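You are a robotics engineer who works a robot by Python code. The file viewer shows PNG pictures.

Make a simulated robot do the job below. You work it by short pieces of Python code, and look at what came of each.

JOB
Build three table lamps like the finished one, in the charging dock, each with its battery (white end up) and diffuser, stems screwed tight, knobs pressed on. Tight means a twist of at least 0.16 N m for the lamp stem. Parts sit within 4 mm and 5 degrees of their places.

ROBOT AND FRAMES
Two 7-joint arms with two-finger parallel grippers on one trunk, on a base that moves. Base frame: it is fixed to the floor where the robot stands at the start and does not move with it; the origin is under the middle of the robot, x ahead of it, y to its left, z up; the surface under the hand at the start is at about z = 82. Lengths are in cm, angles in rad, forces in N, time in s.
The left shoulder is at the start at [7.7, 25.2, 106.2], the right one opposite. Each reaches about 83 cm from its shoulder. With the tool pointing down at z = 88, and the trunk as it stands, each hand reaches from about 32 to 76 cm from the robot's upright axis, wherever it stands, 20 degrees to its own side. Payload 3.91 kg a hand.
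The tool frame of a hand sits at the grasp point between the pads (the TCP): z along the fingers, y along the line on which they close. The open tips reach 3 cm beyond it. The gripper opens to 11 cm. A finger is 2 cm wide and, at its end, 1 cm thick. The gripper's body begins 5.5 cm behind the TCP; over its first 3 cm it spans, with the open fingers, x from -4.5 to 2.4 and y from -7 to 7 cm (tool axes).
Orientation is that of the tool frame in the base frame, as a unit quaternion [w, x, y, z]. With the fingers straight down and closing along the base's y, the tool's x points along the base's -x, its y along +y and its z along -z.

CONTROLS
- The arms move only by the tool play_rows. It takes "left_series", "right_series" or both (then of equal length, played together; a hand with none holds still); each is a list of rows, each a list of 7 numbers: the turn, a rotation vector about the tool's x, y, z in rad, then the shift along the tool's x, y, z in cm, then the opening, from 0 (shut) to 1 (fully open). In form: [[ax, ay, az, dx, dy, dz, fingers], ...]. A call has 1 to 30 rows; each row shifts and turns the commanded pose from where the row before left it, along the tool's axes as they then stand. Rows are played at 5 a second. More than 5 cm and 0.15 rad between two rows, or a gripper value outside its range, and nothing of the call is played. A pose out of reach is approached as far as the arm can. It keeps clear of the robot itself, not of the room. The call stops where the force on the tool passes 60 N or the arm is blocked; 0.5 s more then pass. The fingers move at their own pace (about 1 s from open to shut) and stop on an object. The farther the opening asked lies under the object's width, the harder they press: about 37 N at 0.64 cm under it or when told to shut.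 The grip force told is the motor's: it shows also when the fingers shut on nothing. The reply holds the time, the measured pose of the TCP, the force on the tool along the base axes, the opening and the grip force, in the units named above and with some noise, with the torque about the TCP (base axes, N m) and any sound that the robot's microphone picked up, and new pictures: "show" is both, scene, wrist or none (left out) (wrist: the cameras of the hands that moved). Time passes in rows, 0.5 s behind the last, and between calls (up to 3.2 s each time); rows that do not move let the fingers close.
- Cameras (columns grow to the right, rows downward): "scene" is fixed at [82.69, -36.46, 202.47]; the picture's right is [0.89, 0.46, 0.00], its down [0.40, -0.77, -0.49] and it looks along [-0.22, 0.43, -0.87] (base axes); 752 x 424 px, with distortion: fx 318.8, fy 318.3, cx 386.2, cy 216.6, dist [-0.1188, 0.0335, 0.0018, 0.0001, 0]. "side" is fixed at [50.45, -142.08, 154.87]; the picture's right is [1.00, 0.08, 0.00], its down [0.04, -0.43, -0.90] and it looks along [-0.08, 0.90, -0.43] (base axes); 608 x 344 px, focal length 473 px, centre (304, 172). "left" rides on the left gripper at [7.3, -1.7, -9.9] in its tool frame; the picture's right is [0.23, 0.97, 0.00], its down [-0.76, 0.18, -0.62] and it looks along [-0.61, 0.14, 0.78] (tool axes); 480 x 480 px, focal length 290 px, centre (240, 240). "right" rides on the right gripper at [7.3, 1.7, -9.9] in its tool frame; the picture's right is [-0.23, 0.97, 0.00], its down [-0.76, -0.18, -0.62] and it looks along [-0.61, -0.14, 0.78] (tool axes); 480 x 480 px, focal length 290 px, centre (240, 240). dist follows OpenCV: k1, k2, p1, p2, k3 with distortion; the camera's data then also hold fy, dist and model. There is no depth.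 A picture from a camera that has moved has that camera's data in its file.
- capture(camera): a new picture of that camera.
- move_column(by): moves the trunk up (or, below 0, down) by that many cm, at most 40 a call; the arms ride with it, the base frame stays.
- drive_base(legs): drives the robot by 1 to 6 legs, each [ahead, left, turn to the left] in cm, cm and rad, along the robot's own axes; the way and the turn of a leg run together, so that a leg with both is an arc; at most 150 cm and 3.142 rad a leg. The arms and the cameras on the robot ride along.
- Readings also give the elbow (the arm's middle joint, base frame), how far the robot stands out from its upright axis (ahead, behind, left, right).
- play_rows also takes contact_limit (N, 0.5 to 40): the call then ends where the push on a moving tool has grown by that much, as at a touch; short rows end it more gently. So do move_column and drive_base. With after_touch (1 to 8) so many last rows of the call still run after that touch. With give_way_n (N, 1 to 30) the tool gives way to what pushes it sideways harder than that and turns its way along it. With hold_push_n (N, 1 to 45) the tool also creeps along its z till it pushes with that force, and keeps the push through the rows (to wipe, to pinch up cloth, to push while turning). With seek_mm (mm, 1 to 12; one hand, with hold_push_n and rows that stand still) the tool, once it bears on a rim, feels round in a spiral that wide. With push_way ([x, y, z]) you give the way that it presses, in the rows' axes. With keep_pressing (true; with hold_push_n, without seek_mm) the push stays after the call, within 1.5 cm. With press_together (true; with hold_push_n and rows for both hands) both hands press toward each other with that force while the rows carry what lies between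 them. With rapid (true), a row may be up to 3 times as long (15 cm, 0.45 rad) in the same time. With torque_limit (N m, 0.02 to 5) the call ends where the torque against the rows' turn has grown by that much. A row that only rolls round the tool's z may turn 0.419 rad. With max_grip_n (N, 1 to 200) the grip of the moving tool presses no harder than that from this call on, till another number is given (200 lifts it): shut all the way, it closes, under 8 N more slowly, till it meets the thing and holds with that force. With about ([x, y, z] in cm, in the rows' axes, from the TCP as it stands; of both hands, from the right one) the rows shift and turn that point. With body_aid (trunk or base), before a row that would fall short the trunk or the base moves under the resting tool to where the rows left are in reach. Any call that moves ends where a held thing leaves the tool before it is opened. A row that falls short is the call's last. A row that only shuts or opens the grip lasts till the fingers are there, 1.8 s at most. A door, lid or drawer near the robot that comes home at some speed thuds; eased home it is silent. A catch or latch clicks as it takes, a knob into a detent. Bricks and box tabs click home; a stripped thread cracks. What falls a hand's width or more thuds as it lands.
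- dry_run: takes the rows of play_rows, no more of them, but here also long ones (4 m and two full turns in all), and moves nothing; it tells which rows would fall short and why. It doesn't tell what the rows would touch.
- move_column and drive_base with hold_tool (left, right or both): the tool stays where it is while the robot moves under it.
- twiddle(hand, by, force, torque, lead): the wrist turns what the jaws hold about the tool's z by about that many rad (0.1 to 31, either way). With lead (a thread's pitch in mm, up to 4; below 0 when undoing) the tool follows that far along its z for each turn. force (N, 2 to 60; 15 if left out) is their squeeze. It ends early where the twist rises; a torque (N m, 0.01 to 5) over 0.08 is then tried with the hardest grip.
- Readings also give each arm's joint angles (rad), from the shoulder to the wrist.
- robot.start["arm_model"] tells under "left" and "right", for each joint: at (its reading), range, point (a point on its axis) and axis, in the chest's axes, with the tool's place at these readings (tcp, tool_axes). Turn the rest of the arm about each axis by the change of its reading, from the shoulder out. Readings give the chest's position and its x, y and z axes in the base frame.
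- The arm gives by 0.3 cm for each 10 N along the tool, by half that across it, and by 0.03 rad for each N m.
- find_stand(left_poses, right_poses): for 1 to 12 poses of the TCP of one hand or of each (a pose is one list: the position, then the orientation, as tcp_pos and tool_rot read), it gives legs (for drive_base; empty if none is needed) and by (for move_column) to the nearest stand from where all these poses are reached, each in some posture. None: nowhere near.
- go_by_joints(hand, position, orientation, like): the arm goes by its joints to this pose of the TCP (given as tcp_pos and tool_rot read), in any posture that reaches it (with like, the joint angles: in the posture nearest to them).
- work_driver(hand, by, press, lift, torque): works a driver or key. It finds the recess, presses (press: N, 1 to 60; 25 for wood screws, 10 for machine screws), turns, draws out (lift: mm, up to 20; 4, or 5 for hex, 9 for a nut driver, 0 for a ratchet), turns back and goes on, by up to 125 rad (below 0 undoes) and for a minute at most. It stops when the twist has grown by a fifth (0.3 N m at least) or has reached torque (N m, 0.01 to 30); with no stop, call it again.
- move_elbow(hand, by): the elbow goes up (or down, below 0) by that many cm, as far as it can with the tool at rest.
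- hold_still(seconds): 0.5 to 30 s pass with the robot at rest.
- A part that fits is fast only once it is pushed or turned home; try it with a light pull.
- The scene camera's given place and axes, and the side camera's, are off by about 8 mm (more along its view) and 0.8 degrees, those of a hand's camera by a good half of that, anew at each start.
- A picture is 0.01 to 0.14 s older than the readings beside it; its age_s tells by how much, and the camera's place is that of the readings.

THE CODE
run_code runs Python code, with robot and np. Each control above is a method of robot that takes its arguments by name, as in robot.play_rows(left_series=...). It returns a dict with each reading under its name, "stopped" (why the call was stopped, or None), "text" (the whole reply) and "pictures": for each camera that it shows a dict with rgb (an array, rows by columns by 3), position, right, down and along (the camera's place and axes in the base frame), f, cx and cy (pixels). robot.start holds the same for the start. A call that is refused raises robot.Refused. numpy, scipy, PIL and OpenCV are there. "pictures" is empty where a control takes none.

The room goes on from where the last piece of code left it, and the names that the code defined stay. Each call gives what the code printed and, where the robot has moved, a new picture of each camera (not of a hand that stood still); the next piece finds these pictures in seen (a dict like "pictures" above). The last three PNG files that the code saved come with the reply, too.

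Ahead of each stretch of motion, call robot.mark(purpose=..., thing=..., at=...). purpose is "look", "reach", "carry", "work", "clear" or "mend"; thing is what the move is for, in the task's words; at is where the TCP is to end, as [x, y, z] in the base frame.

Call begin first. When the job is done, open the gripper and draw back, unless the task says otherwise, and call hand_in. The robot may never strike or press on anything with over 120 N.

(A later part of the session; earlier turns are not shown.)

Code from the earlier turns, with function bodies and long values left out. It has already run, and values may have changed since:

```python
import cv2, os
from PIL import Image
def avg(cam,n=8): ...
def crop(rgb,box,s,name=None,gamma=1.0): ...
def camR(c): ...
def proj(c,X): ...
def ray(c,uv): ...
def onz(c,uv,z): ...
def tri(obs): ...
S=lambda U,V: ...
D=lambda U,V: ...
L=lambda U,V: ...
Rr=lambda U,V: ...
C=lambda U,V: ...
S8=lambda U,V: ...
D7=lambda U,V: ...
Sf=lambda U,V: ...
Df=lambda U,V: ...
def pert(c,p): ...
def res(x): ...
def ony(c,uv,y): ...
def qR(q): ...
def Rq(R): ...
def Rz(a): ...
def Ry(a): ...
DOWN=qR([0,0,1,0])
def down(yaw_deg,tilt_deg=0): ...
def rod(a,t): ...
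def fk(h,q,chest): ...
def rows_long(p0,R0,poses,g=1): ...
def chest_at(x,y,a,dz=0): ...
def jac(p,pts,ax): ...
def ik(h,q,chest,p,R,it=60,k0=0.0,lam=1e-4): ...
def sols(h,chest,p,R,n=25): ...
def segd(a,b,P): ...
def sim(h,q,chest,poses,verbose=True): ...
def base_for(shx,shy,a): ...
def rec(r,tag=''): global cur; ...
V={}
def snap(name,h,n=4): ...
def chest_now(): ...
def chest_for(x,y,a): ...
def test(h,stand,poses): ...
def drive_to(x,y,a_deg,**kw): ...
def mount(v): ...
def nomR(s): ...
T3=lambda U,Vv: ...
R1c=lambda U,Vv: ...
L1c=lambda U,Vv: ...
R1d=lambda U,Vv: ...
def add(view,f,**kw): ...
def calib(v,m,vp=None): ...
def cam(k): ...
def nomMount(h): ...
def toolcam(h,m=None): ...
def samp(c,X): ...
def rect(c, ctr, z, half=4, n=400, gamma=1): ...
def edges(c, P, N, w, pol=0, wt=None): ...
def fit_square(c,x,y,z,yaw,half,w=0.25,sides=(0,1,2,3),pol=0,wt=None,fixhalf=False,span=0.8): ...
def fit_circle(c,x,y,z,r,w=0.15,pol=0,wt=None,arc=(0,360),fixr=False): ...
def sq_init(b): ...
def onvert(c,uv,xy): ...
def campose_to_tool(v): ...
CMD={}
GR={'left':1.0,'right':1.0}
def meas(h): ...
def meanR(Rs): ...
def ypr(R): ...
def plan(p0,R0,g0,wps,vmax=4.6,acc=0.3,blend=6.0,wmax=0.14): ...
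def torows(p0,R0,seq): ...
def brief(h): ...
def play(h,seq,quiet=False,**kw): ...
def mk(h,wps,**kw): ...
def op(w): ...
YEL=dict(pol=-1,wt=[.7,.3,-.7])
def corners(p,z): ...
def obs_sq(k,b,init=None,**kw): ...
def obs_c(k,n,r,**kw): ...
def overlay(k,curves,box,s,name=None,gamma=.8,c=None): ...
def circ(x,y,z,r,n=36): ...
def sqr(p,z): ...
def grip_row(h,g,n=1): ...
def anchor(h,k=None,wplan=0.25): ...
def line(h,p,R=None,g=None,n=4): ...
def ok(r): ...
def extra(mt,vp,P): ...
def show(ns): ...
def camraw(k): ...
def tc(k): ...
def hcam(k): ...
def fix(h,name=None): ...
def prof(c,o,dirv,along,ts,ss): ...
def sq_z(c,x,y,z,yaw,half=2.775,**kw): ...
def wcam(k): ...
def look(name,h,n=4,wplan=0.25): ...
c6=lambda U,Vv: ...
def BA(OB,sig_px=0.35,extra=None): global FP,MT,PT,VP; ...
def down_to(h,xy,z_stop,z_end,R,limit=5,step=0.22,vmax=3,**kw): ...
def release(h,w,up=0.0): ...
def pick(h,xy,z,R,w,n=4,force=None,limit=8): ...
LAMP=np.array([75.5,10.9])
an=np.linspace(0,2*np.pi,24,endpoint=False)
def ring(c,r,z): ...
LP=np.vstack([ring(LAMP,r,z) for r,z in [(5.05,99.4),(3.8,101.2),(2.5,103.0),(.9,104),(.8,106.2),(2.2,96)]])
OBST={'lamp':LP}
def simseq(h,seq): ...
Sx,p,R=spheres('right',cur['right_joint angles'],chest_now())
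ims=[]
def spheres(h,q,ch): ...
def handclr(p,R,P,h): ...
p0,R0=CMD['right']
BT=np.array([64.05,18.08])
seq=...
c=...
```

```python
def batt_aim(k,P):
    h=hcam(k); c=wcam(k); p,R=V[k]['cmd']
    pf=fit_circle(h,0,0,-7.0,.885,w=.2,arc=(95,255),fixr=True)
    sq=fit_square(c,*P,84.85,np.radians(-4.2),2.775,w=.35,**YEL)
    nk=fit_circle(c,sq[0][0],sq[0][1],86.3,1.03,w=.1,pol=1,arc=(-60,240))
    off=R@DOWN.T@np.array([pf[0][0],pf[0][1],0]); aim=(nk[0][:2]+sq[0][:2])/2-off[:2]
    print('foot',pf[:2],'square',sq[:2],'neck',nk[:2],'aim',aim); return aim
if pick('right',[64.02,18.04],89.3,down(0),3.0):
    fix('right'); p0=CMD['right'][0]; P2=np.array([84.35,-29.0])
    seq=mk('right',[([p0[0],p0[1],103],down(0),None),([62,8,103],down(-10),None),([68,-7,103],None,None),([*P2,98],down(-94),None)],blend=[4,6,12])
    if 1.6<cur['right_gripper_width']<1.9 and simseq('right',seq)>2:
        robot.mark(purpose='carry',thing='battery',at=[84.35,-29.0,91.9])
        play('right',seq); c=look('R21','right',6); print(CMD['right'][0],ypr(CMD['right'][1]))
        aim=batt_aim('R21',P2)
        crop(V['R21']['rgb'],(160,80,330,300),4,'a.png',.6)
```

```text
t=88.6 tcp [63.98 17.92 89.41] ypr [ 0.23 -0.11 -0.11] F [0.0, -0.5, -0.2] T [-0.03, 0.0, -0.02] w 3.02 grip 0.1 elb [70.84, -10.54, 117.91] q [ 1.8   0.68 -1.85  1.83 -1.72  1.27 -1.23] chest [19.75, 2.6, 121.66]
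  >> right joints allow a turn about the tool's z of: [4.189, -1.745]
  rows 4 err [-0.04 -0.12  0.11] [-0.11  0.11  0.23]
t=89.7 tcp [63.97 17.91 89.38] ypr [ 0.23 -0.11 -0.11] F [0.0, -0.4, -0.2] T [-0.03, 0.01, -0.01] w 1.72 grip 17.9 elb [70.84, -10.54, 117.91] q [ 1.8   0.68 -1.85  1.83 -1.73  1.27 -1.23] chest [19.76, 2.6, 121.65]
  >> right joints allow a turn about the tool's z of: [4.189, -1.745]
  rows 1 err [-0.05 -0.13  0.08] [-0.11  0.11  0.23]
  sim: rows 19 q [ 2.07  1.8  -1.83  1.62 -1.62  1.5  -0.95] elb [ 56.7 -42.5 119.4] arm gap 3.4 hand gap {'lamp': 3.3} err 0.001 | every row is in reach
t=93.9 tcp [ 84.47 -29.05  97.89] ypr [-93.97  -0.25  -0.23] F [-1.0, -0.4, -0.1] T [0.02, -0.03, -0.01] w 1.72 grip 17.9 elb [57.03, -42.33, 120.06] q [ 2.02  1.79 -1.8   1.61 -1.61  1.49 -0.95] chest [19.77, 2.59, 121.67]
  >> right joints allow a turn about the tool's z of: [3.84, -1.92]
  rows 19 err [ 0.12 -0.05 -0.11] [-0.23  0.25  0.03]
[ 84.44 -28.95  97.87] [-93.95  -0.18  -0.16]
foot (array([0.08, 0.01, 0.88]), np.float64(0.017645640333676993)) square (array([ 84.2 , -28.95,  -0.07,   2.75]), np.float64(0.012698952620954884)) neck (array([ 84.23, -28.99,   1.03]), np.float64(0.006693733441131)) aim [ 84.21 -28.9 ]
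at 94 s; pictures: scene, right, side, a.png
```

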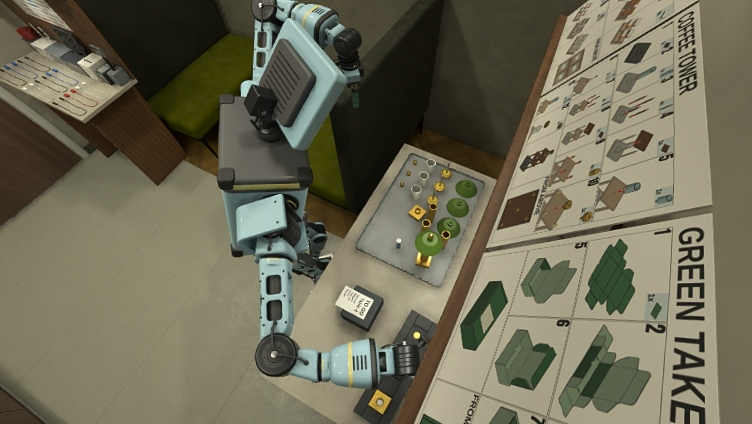

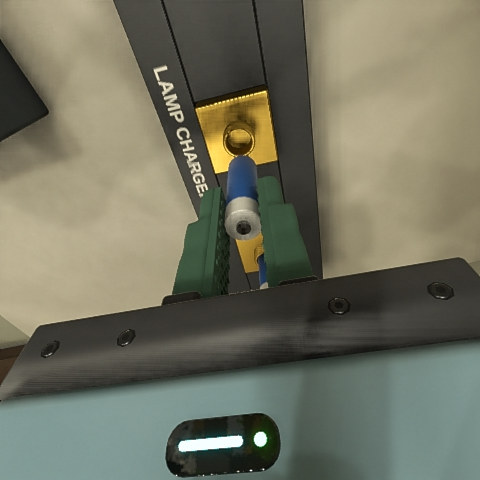

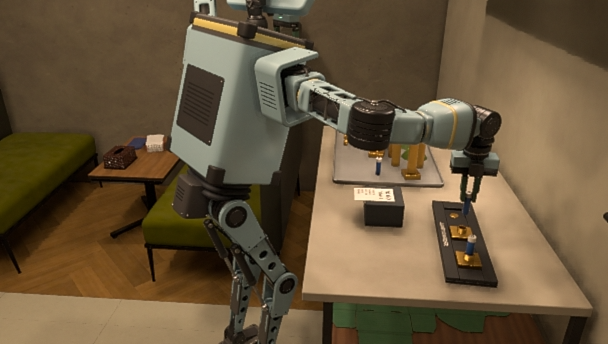

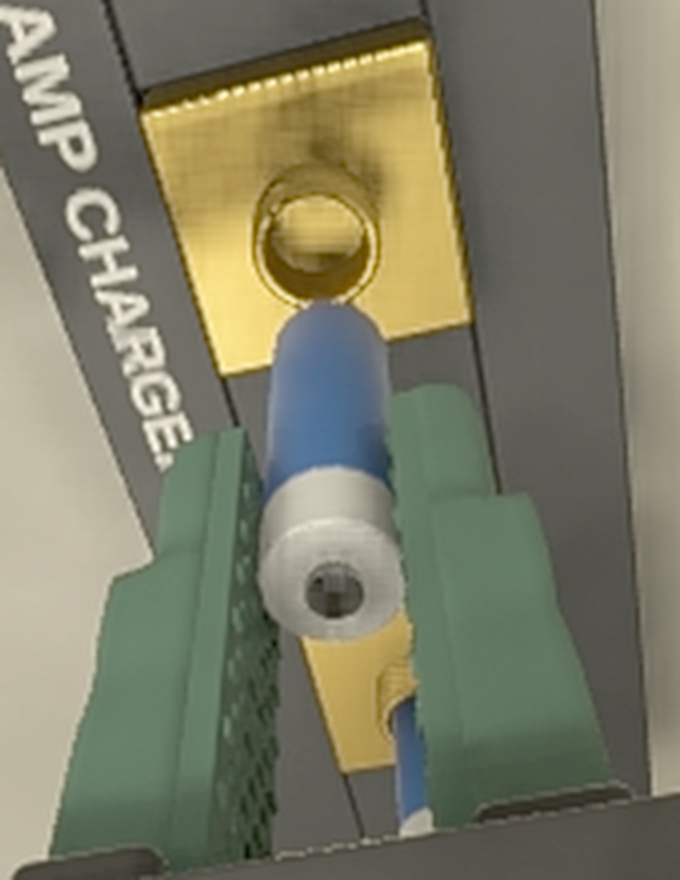

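```python
r=down_to('right',np.array([84.22,-28.92]),94.1,91.4,down(-94),limit=4,step=0.25,vmax=2)
c=look('R22','right'); print(CMD['right'][0]); print(fit_square(c,84.22,-28.97,84.85,np.radians(-4.3),2.775,sides=(0,1,2),fixhalf=True,**YEL)[:2])
crop(V['R22']['rgb'],(160,80,330,300),4,'a.png',.6)
```

```text
at [ 84.3  -28.87  93.98] [-93.85   0.14   0.01] aim [ 84.22 -28.92]
t=98.2 tcp [ 84.17 -28.96  92.14] ypr [-93.81   0.16  -0.01] F [0.5, -0.4, 0.2] T [0.0, -0.01, -0.01] w 1.72 grip 17.9 elb [57.74, -42.11, 119.74] q [ 1.96  1.76 -1.93  1.58 -1.59  1.28 -0.95] chest [19.74, 2.6, 121.67]
  >> right joints allow a turn about the tool's z of: [3.84, -1.92] | stopped in row 11 (right hand): the force on the tool changed by as much as was asked; the commanded pose now lies on the row's line, as far along as the tool got
  rows 11 err [-0.05 -0.04  0.64] [-0.01 -0.16  0.19]
[ 84.23 -28.92  92.09]
(array([ 84.21, -28.95,  -0.07,   2.77]), np.float64(0.021677294829433258))
at 98 s; pictures: scene, right, side, a.png
```

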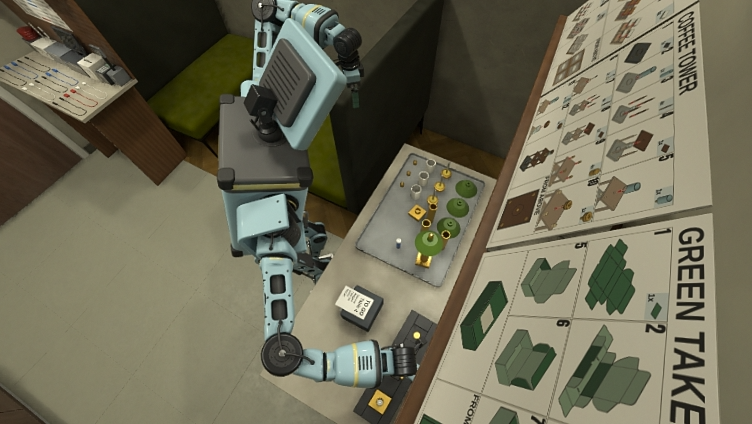

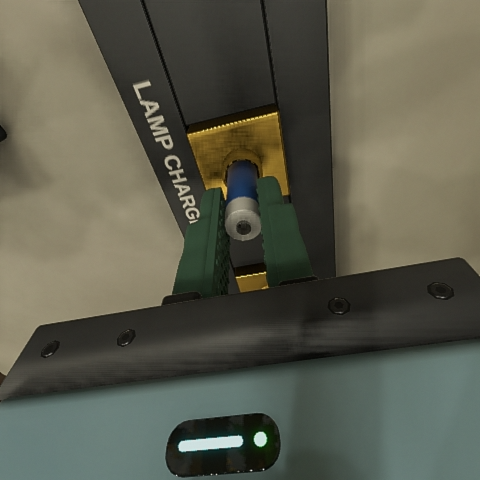

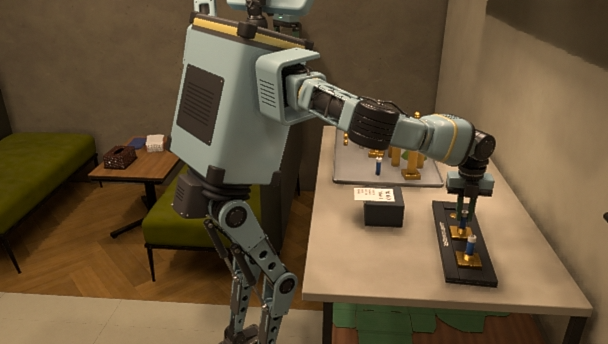

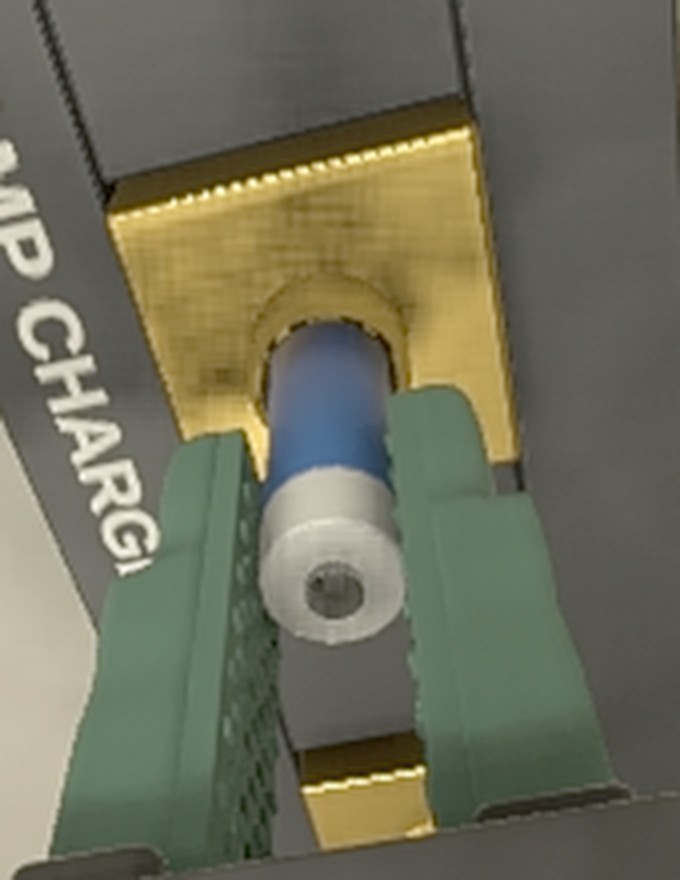

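```python
p0,R0=CMD['right']; ST=np.array([70.55,28.58])
robot.mark(purpose='clear',thing='battery',at=[84.2,-28.9,101])
play('right',release('right',3.4),quiet=True)
seq=mk('right',[([p0[0],p0[1],102],down(-94),None),([66,-7,105],None,None),([62,14,106],down(-10),op(5.2)),([*ST,105],down(0),None),([*ST,100],down(0),None)],blend=[5,12,7,4])
g=simseq('right',seq); simseq('right',seq+[(np.array([*ST,z]),down(0),.47) for z in (97,94.0)])
if g>2:
    robot.mark(purpose='reach',thing='lamp stem',at=[70.55,28.58,94.0])
    play('right',seq); c=look('R23','right'); print(CMD['right'][0])
    p,e,_=fit_circle(c,*ST,93.77,1.28,w=.3,pol=1); print(p,e, fit_circle(c,p[0],p[1],93.77,1.6,w=.15,pol=-1)[:2])
    simseq('right',line('right',[p[0],p[1],94.0],down(0),None,3))
    overlay('R23',[circ(p[0],p[1],93.77,1.6),circ(p[0],p[1],82.3,1.6)],(120,20,400,310),3,'a.png',c=c,gamma=.6)
```

```text
sim: rows 20 q [ 1.91  0.43 -1.68  1.32 -1.52  1.48 -1.53] elb [ 68.9  -2.1 121.6] arm gap 8.9 hand gap {'lamp': 7.6} err 0.000 | every row is in reach
  sim: rows 22 q [ 1.82  0.41 -1.72  1.28 -1.58  1.39 -1.54] elb [ 68.6  -1.7 118.6] arm gap 4.7 hand gap {'lamp': 5.9} err 0.000 | every row is in reach
t=103.2 tcp [ 70.62  28.81 100.18] ypr [-0.11 -0.23  0.  ] F [-1.1, 0.3, 1.2] T [0.0, -0.04, 0.04] w 5.17 grip 0.1 elb [68.93, -1.72, 121.52] q [ 1.91  0.42 -1.66  1.3  -1.53  1.5  -1.53] chest [19.9, 2.59, 121.57]
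  >> right joints allow a turn about the tool's z of: [4.538, -1.396]
  rows 20 err [0.07 0.23 0.18] [ 0.    0.23 -0.11]
[ 70.65  28.86 100.11]
[70.45 28.62  1.33] 0.006326254856326985 (array([70.46, 28.63,  1.56]), np.float64(0.007684070416055011))
  sim: rows 3 q [ 1.81  0.41 -1.7   1.29 -1.59  1.4  -1.53] elb [ 68.8  -1.7 118.2] arm gap 4.5 hand gap {'lamp': 6.0} err 0.000 | every row is in reach
at 103 s; pictures: scene, right, side, a.png
```

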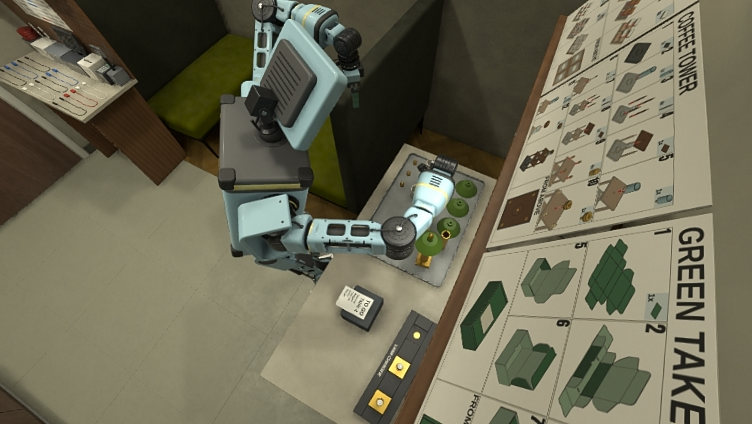

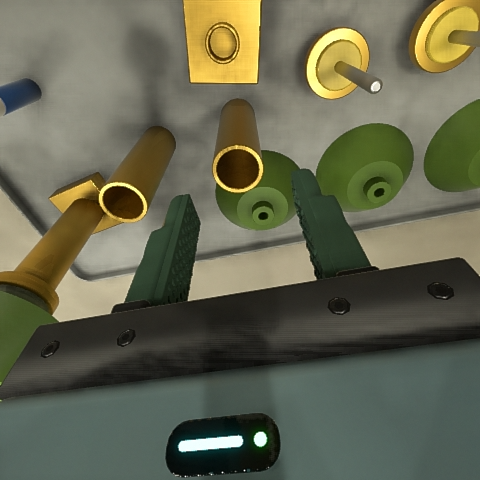

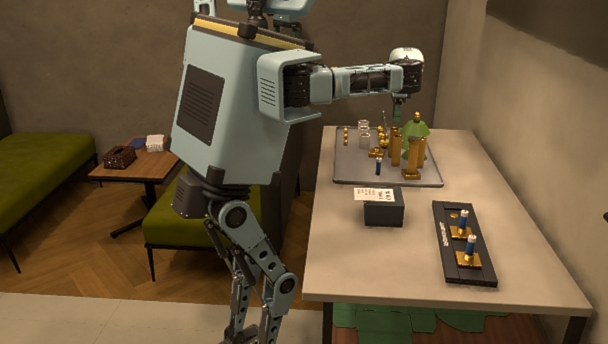

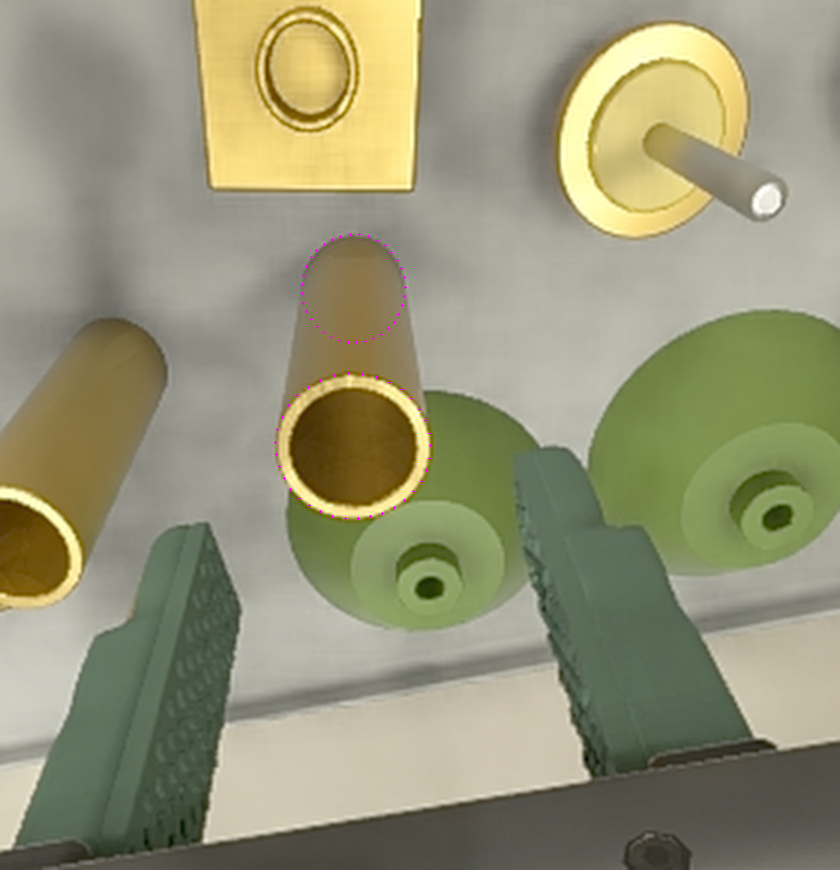

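```python
def stem_aim(k,P,zf):
    h=hcam(k); c=wcam(k); p,R=V[k]['cmd']
    pf=fit_circle(h,0,0,zf,1.6,w=.25,arc=(100,245),fixr=True)
    pt=fit_circle(h,0,0,zf+11.45,1.32,w=.25,pol=1)
    print('foot',pf[:2],'top',pt[:2]); return pf[0],pt[0]
if pick('right',[70.48,28.62],94.0,down(0),4.6,force=30):
    c=look('R24','right'); p0=CMD['right'][0]; P3=np.array([83.42,-41.38]); ZF=82.3-p0[2]; print(p0); stem_aim('R24',P3,ZF)
    seq=mk('right',[([p0[0],p0[1],109],down(0),None),([62,12,110],down(-10),None),([68,-8,110],None,None),([*P3,107],down(-94),None)],blend=[4,7,12])
    if 3.0<cur['right_gripper_width']<3.3 and simseq('right',seq)>2:
        robot.mark(purpose='carry',thing='lamp stem',at=[83.42,-41.38,97.6])
        play('right',seq); c=look('R25','right',6); print(CMD['right'][0],ypr(CMD['right'][1]))
        pf,pt=stem_aim('R25',P3,ZF); sq=fit_square(c,*P3,84.85,np.radians(-4.2),2.775,w=.35,**YEL); print(sq[:2])
        a=overlay('R25',[circ(pf[0],pf[1],ZF,1.6),circ(pt[0],pt[1],ZF+11.45,1.6)],(170,50,310,270),5,c=hcam('R25'),gamma=.6)
        b=overlay('R25',[sqr(sq[0],84.85),circ(*sq[0][:2],91.15,.89)],(170,50,310,270),5,c=c,gamma=.6); Image.fromarray(np.hstack([a,b])).save('a.png')
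```

```text
t=106.2 tcp [70.68 28.56 93.86] ypr [-0.11  0.11 -0.  ] F [0.2, 0.5, 0.1] T [0.03, 0.02, -0.02] w 4.65 grip 0.0 elb [68.64, -1.78, 118.44] q [ 1.81  0.41 -1.71  1.28 -1.58  1.39 -1.54] chest [19.79, 2.61, 121.58]
  >> right joints allow a turn about the tool's z of: [4.538, -1.396]
  rows 4 err [ 0.2  -0.06 -0.14] [ 0.   -0.11 -0.11]
t=107.0 tcp [70.68 28.58 93.87] ypr [-0.11  0.11 -0.  ] F [0.4, 0.5, 0.5] T [0.01, 0.0, -0.01] w 3.21 grip 28.9 elb [68.64, -1.78, 118.44] q [ 1.81  0.41 -1.71  1.28 -1.58  1.39 -1.54] chest [19.79, 2.61, 121.58]
  >> right joints allow a turn about the tool's z of: [4.538, -1.396]
  rows 1 err [ 0.2  -0.04 -0.13] [ 0.   -0.11 -0.11]
[70.62 28.58 93.92]
foot (array([-0.11,  0.  ,  1.6 ]), np.float64(0.005048231617885701)) top (array([-0.12, -0.  ,  1.32]), np.float64(0.013626166127479689))
  sim: rows 23 q [ 2.15  1.92 -1.55  1.4  -1.71  1.82 -1.3 ] elb [ 53.6 -44.4 118.8] arm gap 5.4 hand gap {'lamp': 6.1} err 0.001 | every row is in reach
t=112.1 tcp [ 83.54 -41.71 106.83] ypr [-93.81  -0.23   0.25] F [0.1, 1.3, -1.5] T [0.02, 0.02, -0.03] w 3.2 grip 28.5 elb [53.53, -44.82, 120.76] q [ 1.98  1.92 -1.48  1.39 -1.64  1.75 -1.31] chest [19.73, 2.49, 121.82]
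  >> right joints allow a turn about the tool's z of: [4.189, -1.571]
  rows 23 err [ 0.12 -0.33 -0.17] [0.25 0.23 0.19]
[ 83.55 -41.74 106.87] [-93.92  -0.2    0.24]
foot (array([-0.11,  0.  ,  1.6 ]), np.float64(0.0068072999661188405)) top (array([-0.13, -0.02,  1.31]), np.float64(0.01001056689930635))
(array([ 83.42, -41.33,  -0.08,   2.76]), np.float64(0.005958907045036765))
at 112 s; pictures: scene, right, side, a.png
```

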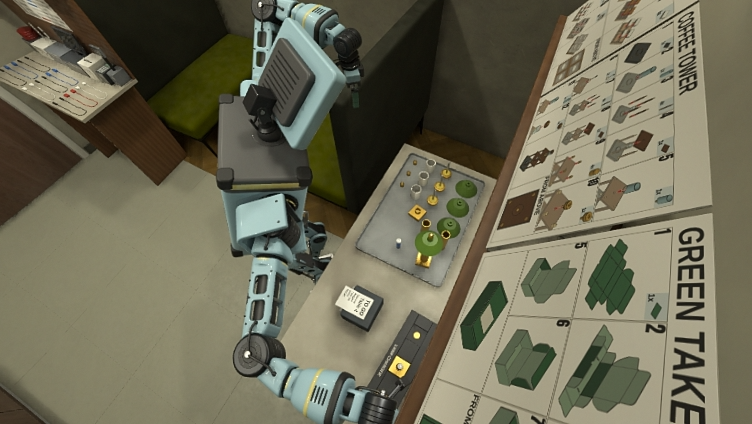

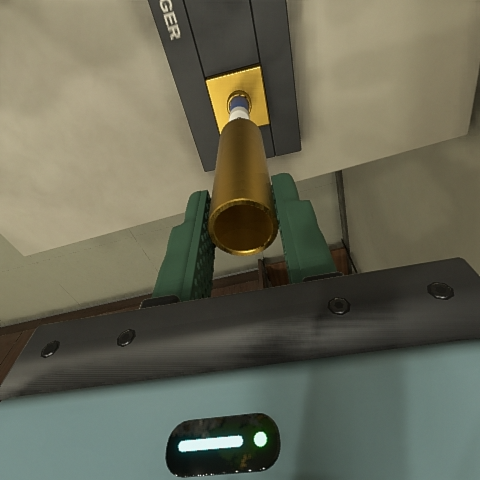

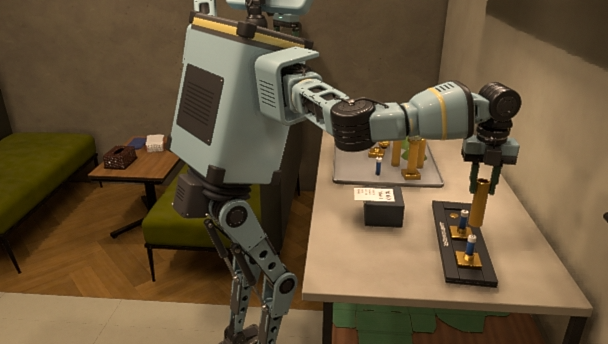

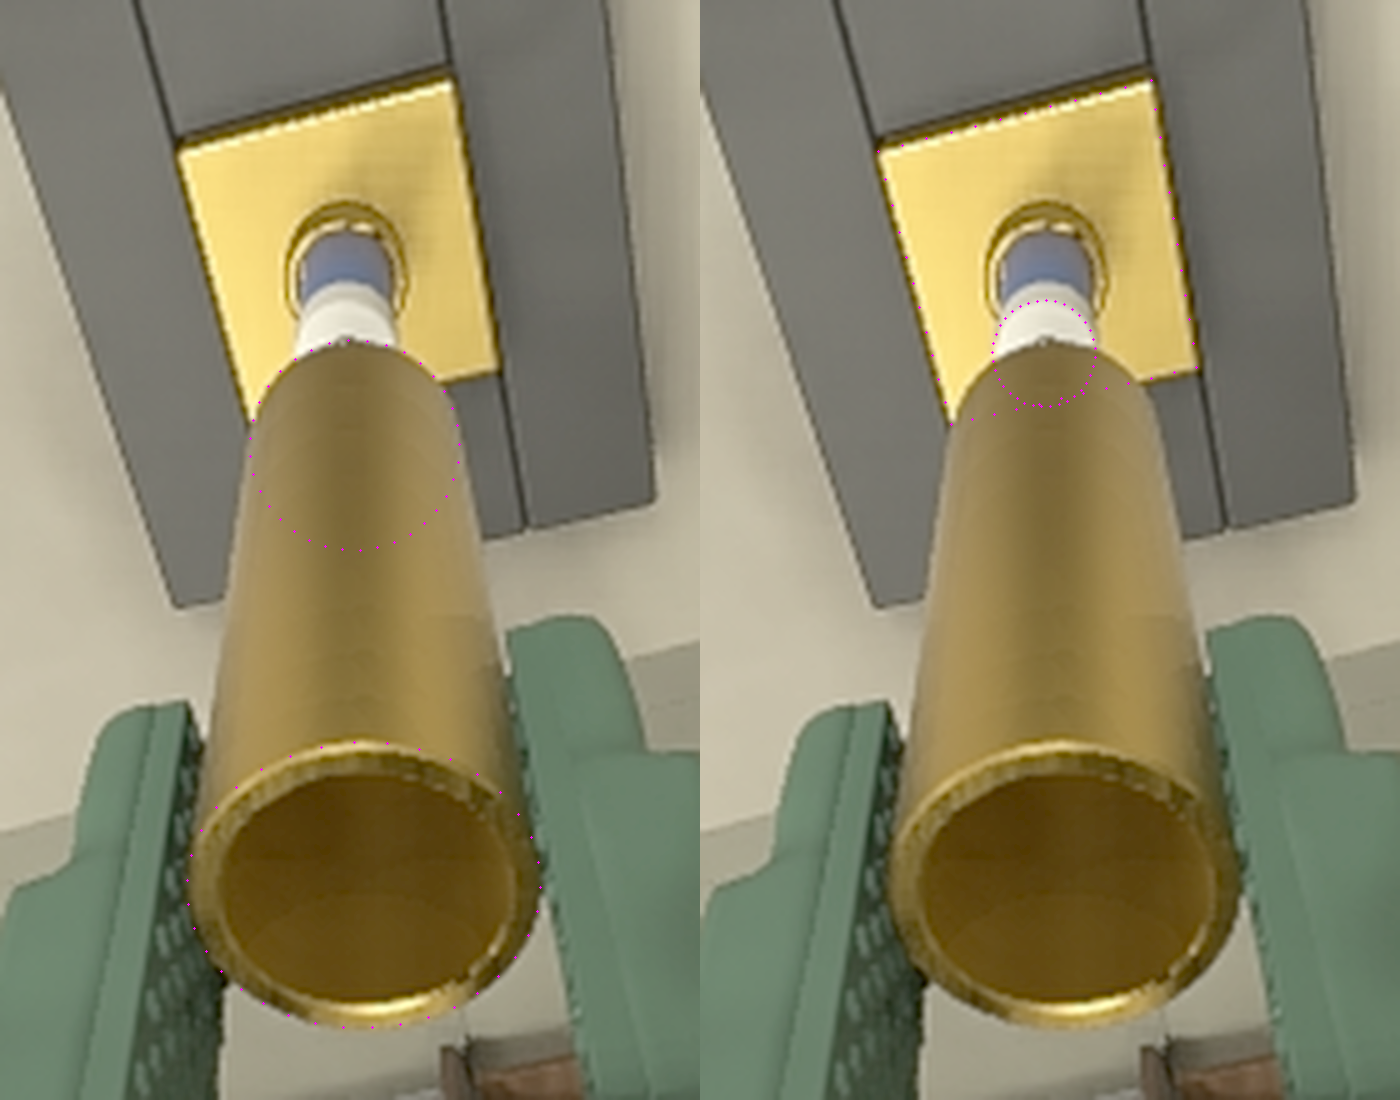

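```python
aim=np.array([83.42,-41.45]); R=down(-94)
seq=line('right',[*aim,104.2],R,n=2)+[(np.array([*aim,z]),R,0.) for z in (102.8,101.4,100,98.7)]
r=play('right',seq,contact_limit=4)
c=look('R26','right',6); print(CMD['right'][0],ypr(CMD['right'][1]))
pf,pt=stem_aim('R26',P3,ZF); sq=fit_square(c,*P3,84.85,np.radians(-4.2),2.775,w=.35,**YEL); print(sq[:2]); print(sq_z(c,*P3,84.85,np.radians(-4.2)))
crop(V['R26']['rgb'],(170,70,310,200),7,'a.png',.6)
```

```text
t=115.7 tcp [ 83.28 -41.32  98.66] ypr [-93.97   0.25   0.07] F [0.3, -0.2, -1.2] T [0.02, 0.0, -0.02] w 3.2 grip 28.7 elb [52.75, -45.22, 119.87] q [ 1.96  1.94 -1.72  1.42 -1.59  1.49 -1.28] chest [19.73, 2.57, 121.86]
  >> right joints allow a turn about the tool's z of: [4.189, -1.571]
  rows 6 err [-0.14  0.13 -0.04] [ 0.07 -0.25  0.03]
[ 83.33 -41.37  98.62] [-93.94   0.18   0.05]
foot (array([-0.11,  0.01,  1.6 ]), np.float64(0.007836926485870643)) top (array([-0.13, -0.02,  1.31]), np.float64(0.01038423262815047))
(array([ 83.38, -41.42,  -0.08,   2.76]), np.float64(0.008186911100370953))
(array([ 83.36, -41.47,  84.7 ,  -4.48]), np.float64(0.00812117552733449))
at 116 s; pictures: scene, right, side, a.png
```

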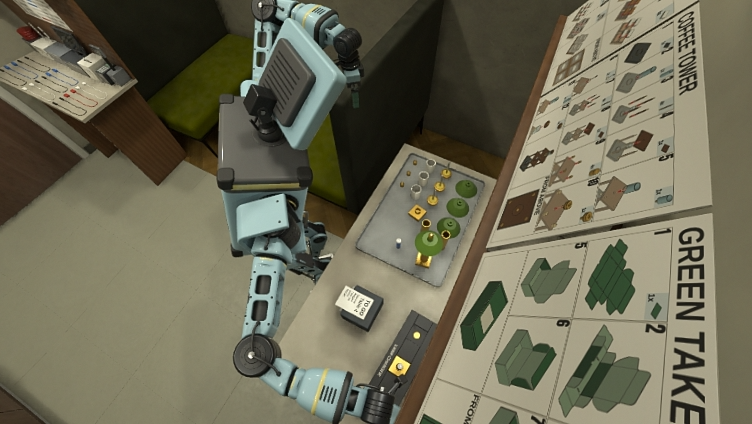

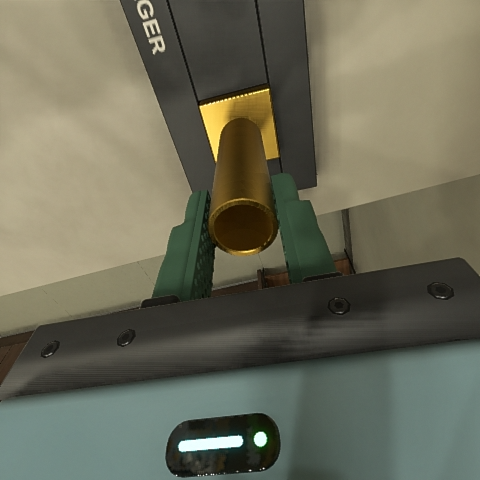

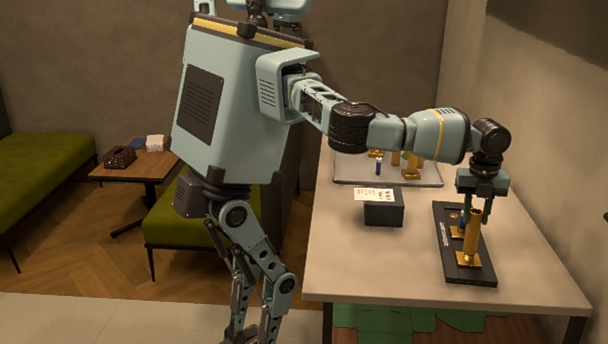

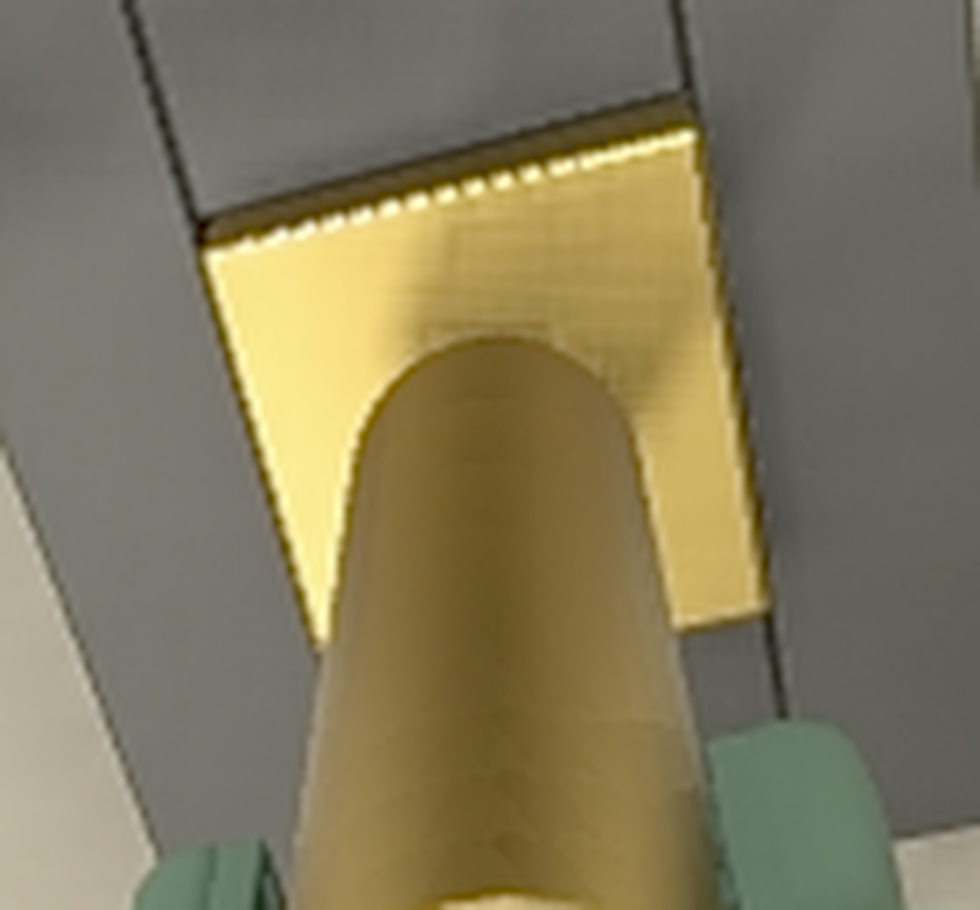

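```python
p,R=CMD['right']; aim=p[:2]+[-0.01,-0.16]
seq=[(np.array([*aim,z]),R,0.) for z in np.arange(98.5,96.2,-0.2)]
r=play('right',seq,contact_limit=4)
c=look('R27','right',6); print(CMD['right'][0],ypr(CMD['right'][1]))
pf,pt=stem_aim('R27',P3,ZF); sq=fit_square(c,*P3,84.85,np.radians(-4.2),2.775,w=.35,**YEL); print(sq[:2]); print('base in hand',sq_z(hcam('R27'),0,0,84.85-CMD['right'][0][2],0))
snap('D27','side',3); crop(V['D27']['rgb'],(440,190,510,280),10,'a.png',.6)
```

```text
t=118.4 tcp [ 83.31 -41.44  97.11] ypr [-93.97   0.25   0.07] F [0.1, -0.4, 0.7] T [-0.02, 0.03, 0.03] w 3.2 grip 29.2 elb [53.04, -44.89, 119.39] q [ 1.98  1.93 -1.77  1.41 -1.59  1.45 -1.29] chest [19.75, 2.55, 121.63]
  >> right joints allow a turn about the tool's z of: [4.189, -1.571] | stopped in row 11 (right hand): the force on the tool changed by as much as was asked; the commanded pose now lies on the row's line, as far along as the tool got
  rows 12 err [-0.01  0.09  0.81] [ 0.03 -0.07 -0.03]
[ 83.34 -41.44  97.12] [-93.94   0.23   0.06]
foot (array([-0.11, -0.  ,  1.6 ]), np.float64(0.006467113131166102)) top (array([-0.12,  0.15,  1.46]), np.float64(0.026869330659828883))
(array([ 83.36, -41.31,  -0.07,   2.75]), np.float64(0.009444813842053534))
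base in hand (array([ -0.05,  -0.05, -12.46,  -0.18]), np.float64(0.009832129318271265))
at 118 s; pictures: scene, right, side, a.png
```

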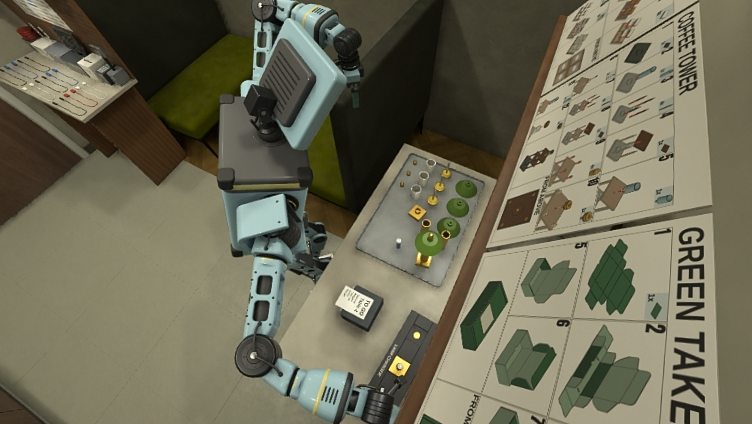

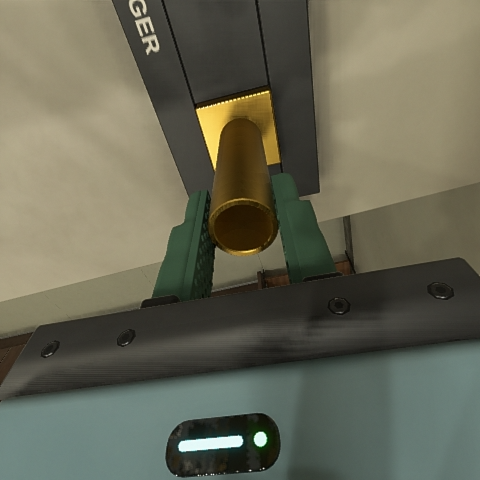

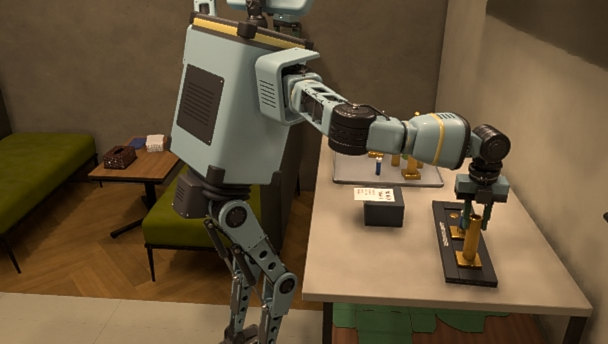

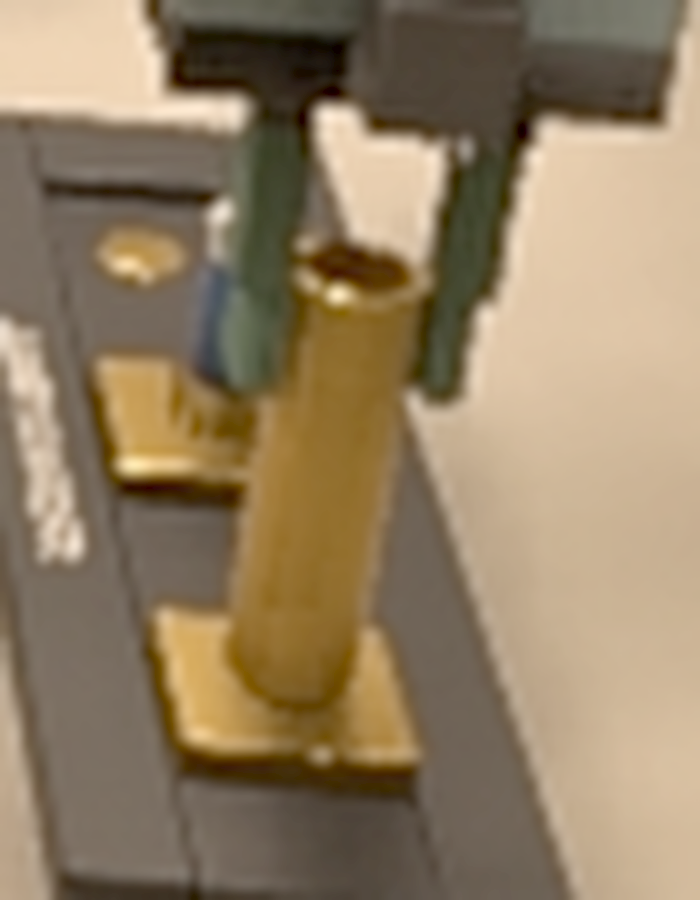

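```python
def top_ring(k,z0=-0.2,r=1.31):
    h=hcam(k); x=y=0.; z=z0; x=-.1
    for i in range(3):
        p,e,_=fit_circle(h,x,y,z,r,w=.15,pol=1); kk=r/p[2]; o=h['position']; x,y,z=o+(np.array([p[0],p[1],z])-o)*kk
    return np.array([x,y,z]),e
def foot_gap(k):
    h=hcam(k); sq,e=sq_z(h,0,0,84.85-V[k]['cmd'][0][2],np.radians(-4.2-ypr(V[k]['cmd'][1])[0]))
    o=[]
    for gap in (0,0.4,0.8):
        pf=fit_circle(h,sq[0],sq[1],sq[2]+gap,1.6,w=.3,arc=(100,245),fixr=True); o.append(pf[0][0]-sq[0])
    return sq,np.interp(0,o[::-1],[.8,.4,0]) if o[0]>0 else o[0]/(o[0]-o[1])*.4,o
print(foot_gap('R27'))
robot.mark(purpose='work',thing='lamp stem',at=[83.35,-41.42,96.5])
r=rec(robot.twiddle(hand='right',by=6.3,force=15,torque=0.22,lead=2.5),'twiddle'); brief('right')
CMD['right']=meas('right'); GR['right']=op(cur['right_gripper_width'])
c=look('R28','right',6); print(CMD['right'][0],ypr(CMD['right'][1])); print(foot_gap('R28'))
crop(V['R28']['rgb'],(170,50,310,270),5,'a.png',.6)
```

```text
(array([ -0.05,  -0.05, -12.46,  89.82]), np.float64(0.6365902145429699), [np.float64(0.1636102214051634), np.float64(0.06104493539237764), np.float64(-0.04216294327716143)])
t=136.6 tcp [ 83.39 -41.38  96.93] ypr [84.89  0.48 -0.18] F [-0.5, 1.0, 0.8] T [-0.01, -0.01, 0.02] w 4.87 grip 0.0 elb [55.77, -41.67, 130.65] q [ 0.85  1.97 -1.23  1.42 -1.07  1.02  1.77] chest [19.73, 2.53, 121.68]
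  >> fingers rolled: 6.301 | strokes: 3
[ 83.38 -41.41  96.92] [84.92  0.47 -0.22]
(array([  0.31,   0.05, -12.25, -88.58]), np.float64(0.20711301672293136), [np.float64(0.057977917192831685), np.float64(-0.053995570732154774), np.float64(-0.16378390717888347)])
at 137 s; pictures: scene, right, side, a.png
```

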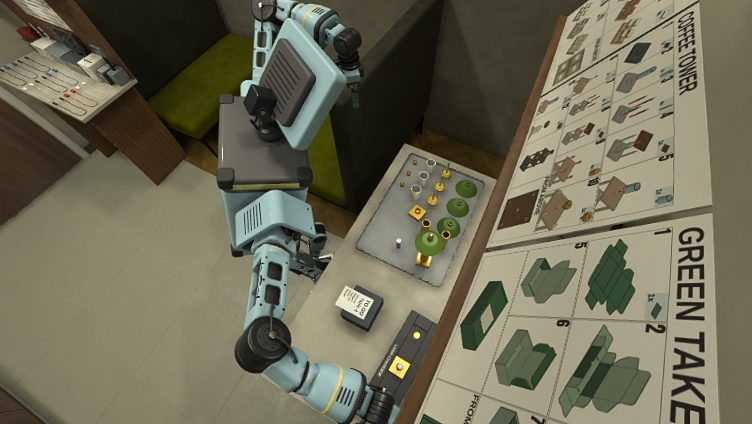

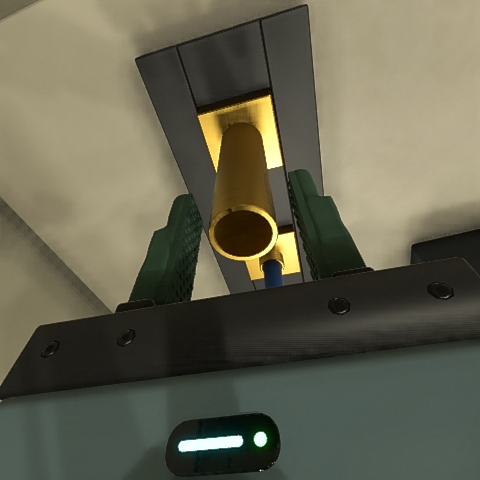

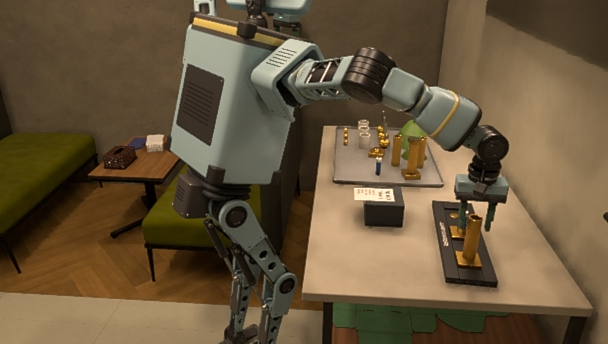

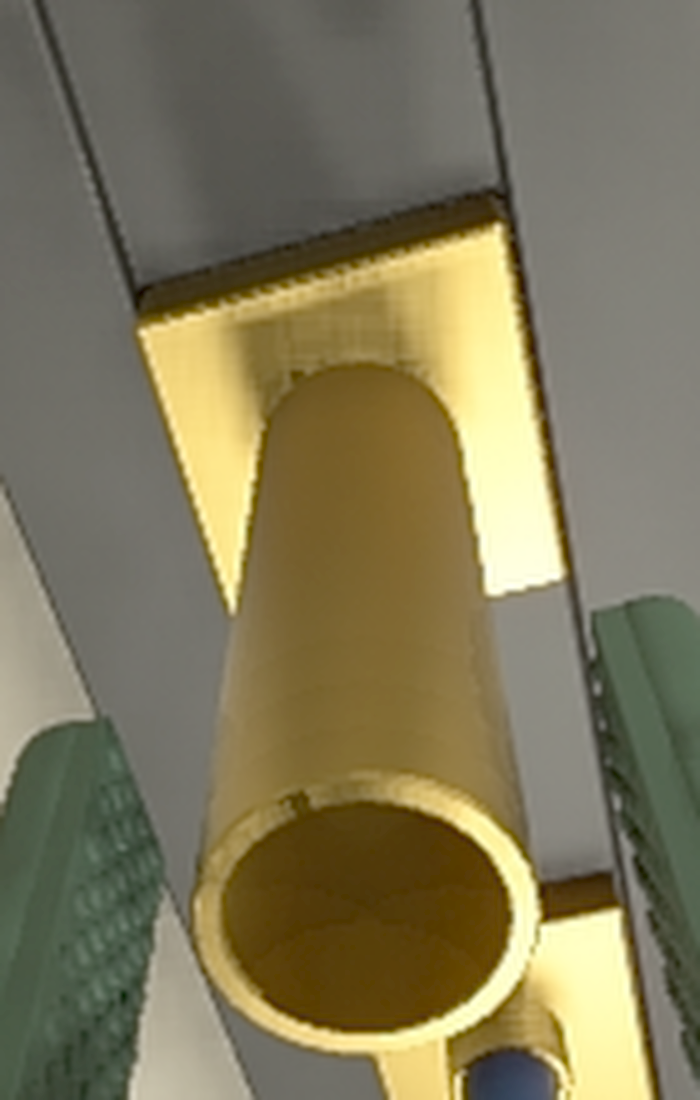

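```python
r=rec(robot.twiddle(hand='right',by=12,force=15,torque=0.22,lead=3.0),'twiddle'); brief('right'); print(r['text'])
CMD['right']=meas('right'); GR['right']=op(cur['right_gripper_width'])
c=look('R29','right',6); print(CMD['right'][0],ypr(CMD['right'][1])); print(foot_gap('R29'))
crop(V['R29']['rgb'],(170,50,310,270),5,'a.png',.6)
```

```text
t=185.2 tcp [ 83.34 -41.32  96.63] ypr [116.91   0.31  -0.59] F [0.1, -0.8, 0.6] T [0.0, -0.03, -0.02] w 4.87 grip 0.1 elb [60.62, -34.19, 135.73] q [ 0.14  2.12 -1.03  1.41 -0.44  0.77  0.87] chest [19.73, 2.54, 121.68]
  >> fingers rolled: 12.008 | strokes: 6
t: 185.2
left_tcp_pos: [27.91, 43.26, 123.14]
left_tool_rot: [0.0, -0.358, 0.934, 0.0]
left_wrist_force: [-0.4, 0.5, 0.0]
left_mean force: [0.13, 0.18, 0.04]
left_ft_torque: [0.0, -0.02, 0.02]
left_gripper_width: 11.01
left_finger_force: 0.1
left_joint angles: [0.054, 2.424, 0.642, 2.073, 2.402, -1.374, 0.813]
left_elbow: [-2.96, 43.7, 146.01]
right_tcp_pos: [83.34, -41.32, 96.63]
right_tool_rot: [0.003, 0.852, -0.523, 0.005]
right_wrist_force: [0.1, -0.8, 0.6]
right_mean force: [-0.12, 0.01, -0.22]
right_ft_torque: [0.0, -0.03, -0.02]
right_gripper_width: 4.87
right_finger_force: 0.1
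right_joint angles: [0.145, 2.117, -1.031, 1.412, -0.443, 0.766, 0.869]
right_elbow: [60.62, -34.19, 135.73]
trunk travel left (down, up): [-46.6, 4.8]
robot x, y, heading: [18.38, 0.99, 0.736]
stands out: [40.6, 28.0, 53.6, 84.4]
chest position: [19.73, 2.54, 121.68]
chest axes: [[0.708, 0.6363, -0.3063], [-0.6684, 0.7438, 0.0], [0.2278, 0.2047, 0.9519]]
stops so far: 2, the hardest at 67 N
fingers rolled: 12.008
strokes: 6
[ 83.35 -41.34  96.61] [116.96   0.29  -0.58]
(array([   0.28,   -0.02,  -12.04, -121.96]), np.float64(0.03282533381908109), [np.float64(0.008976023279162026), np.float64(-0.10040319374429857), np.float64(-0.20860494881035646)])
at 185 s; pictures: scene, right, side, a.png
```

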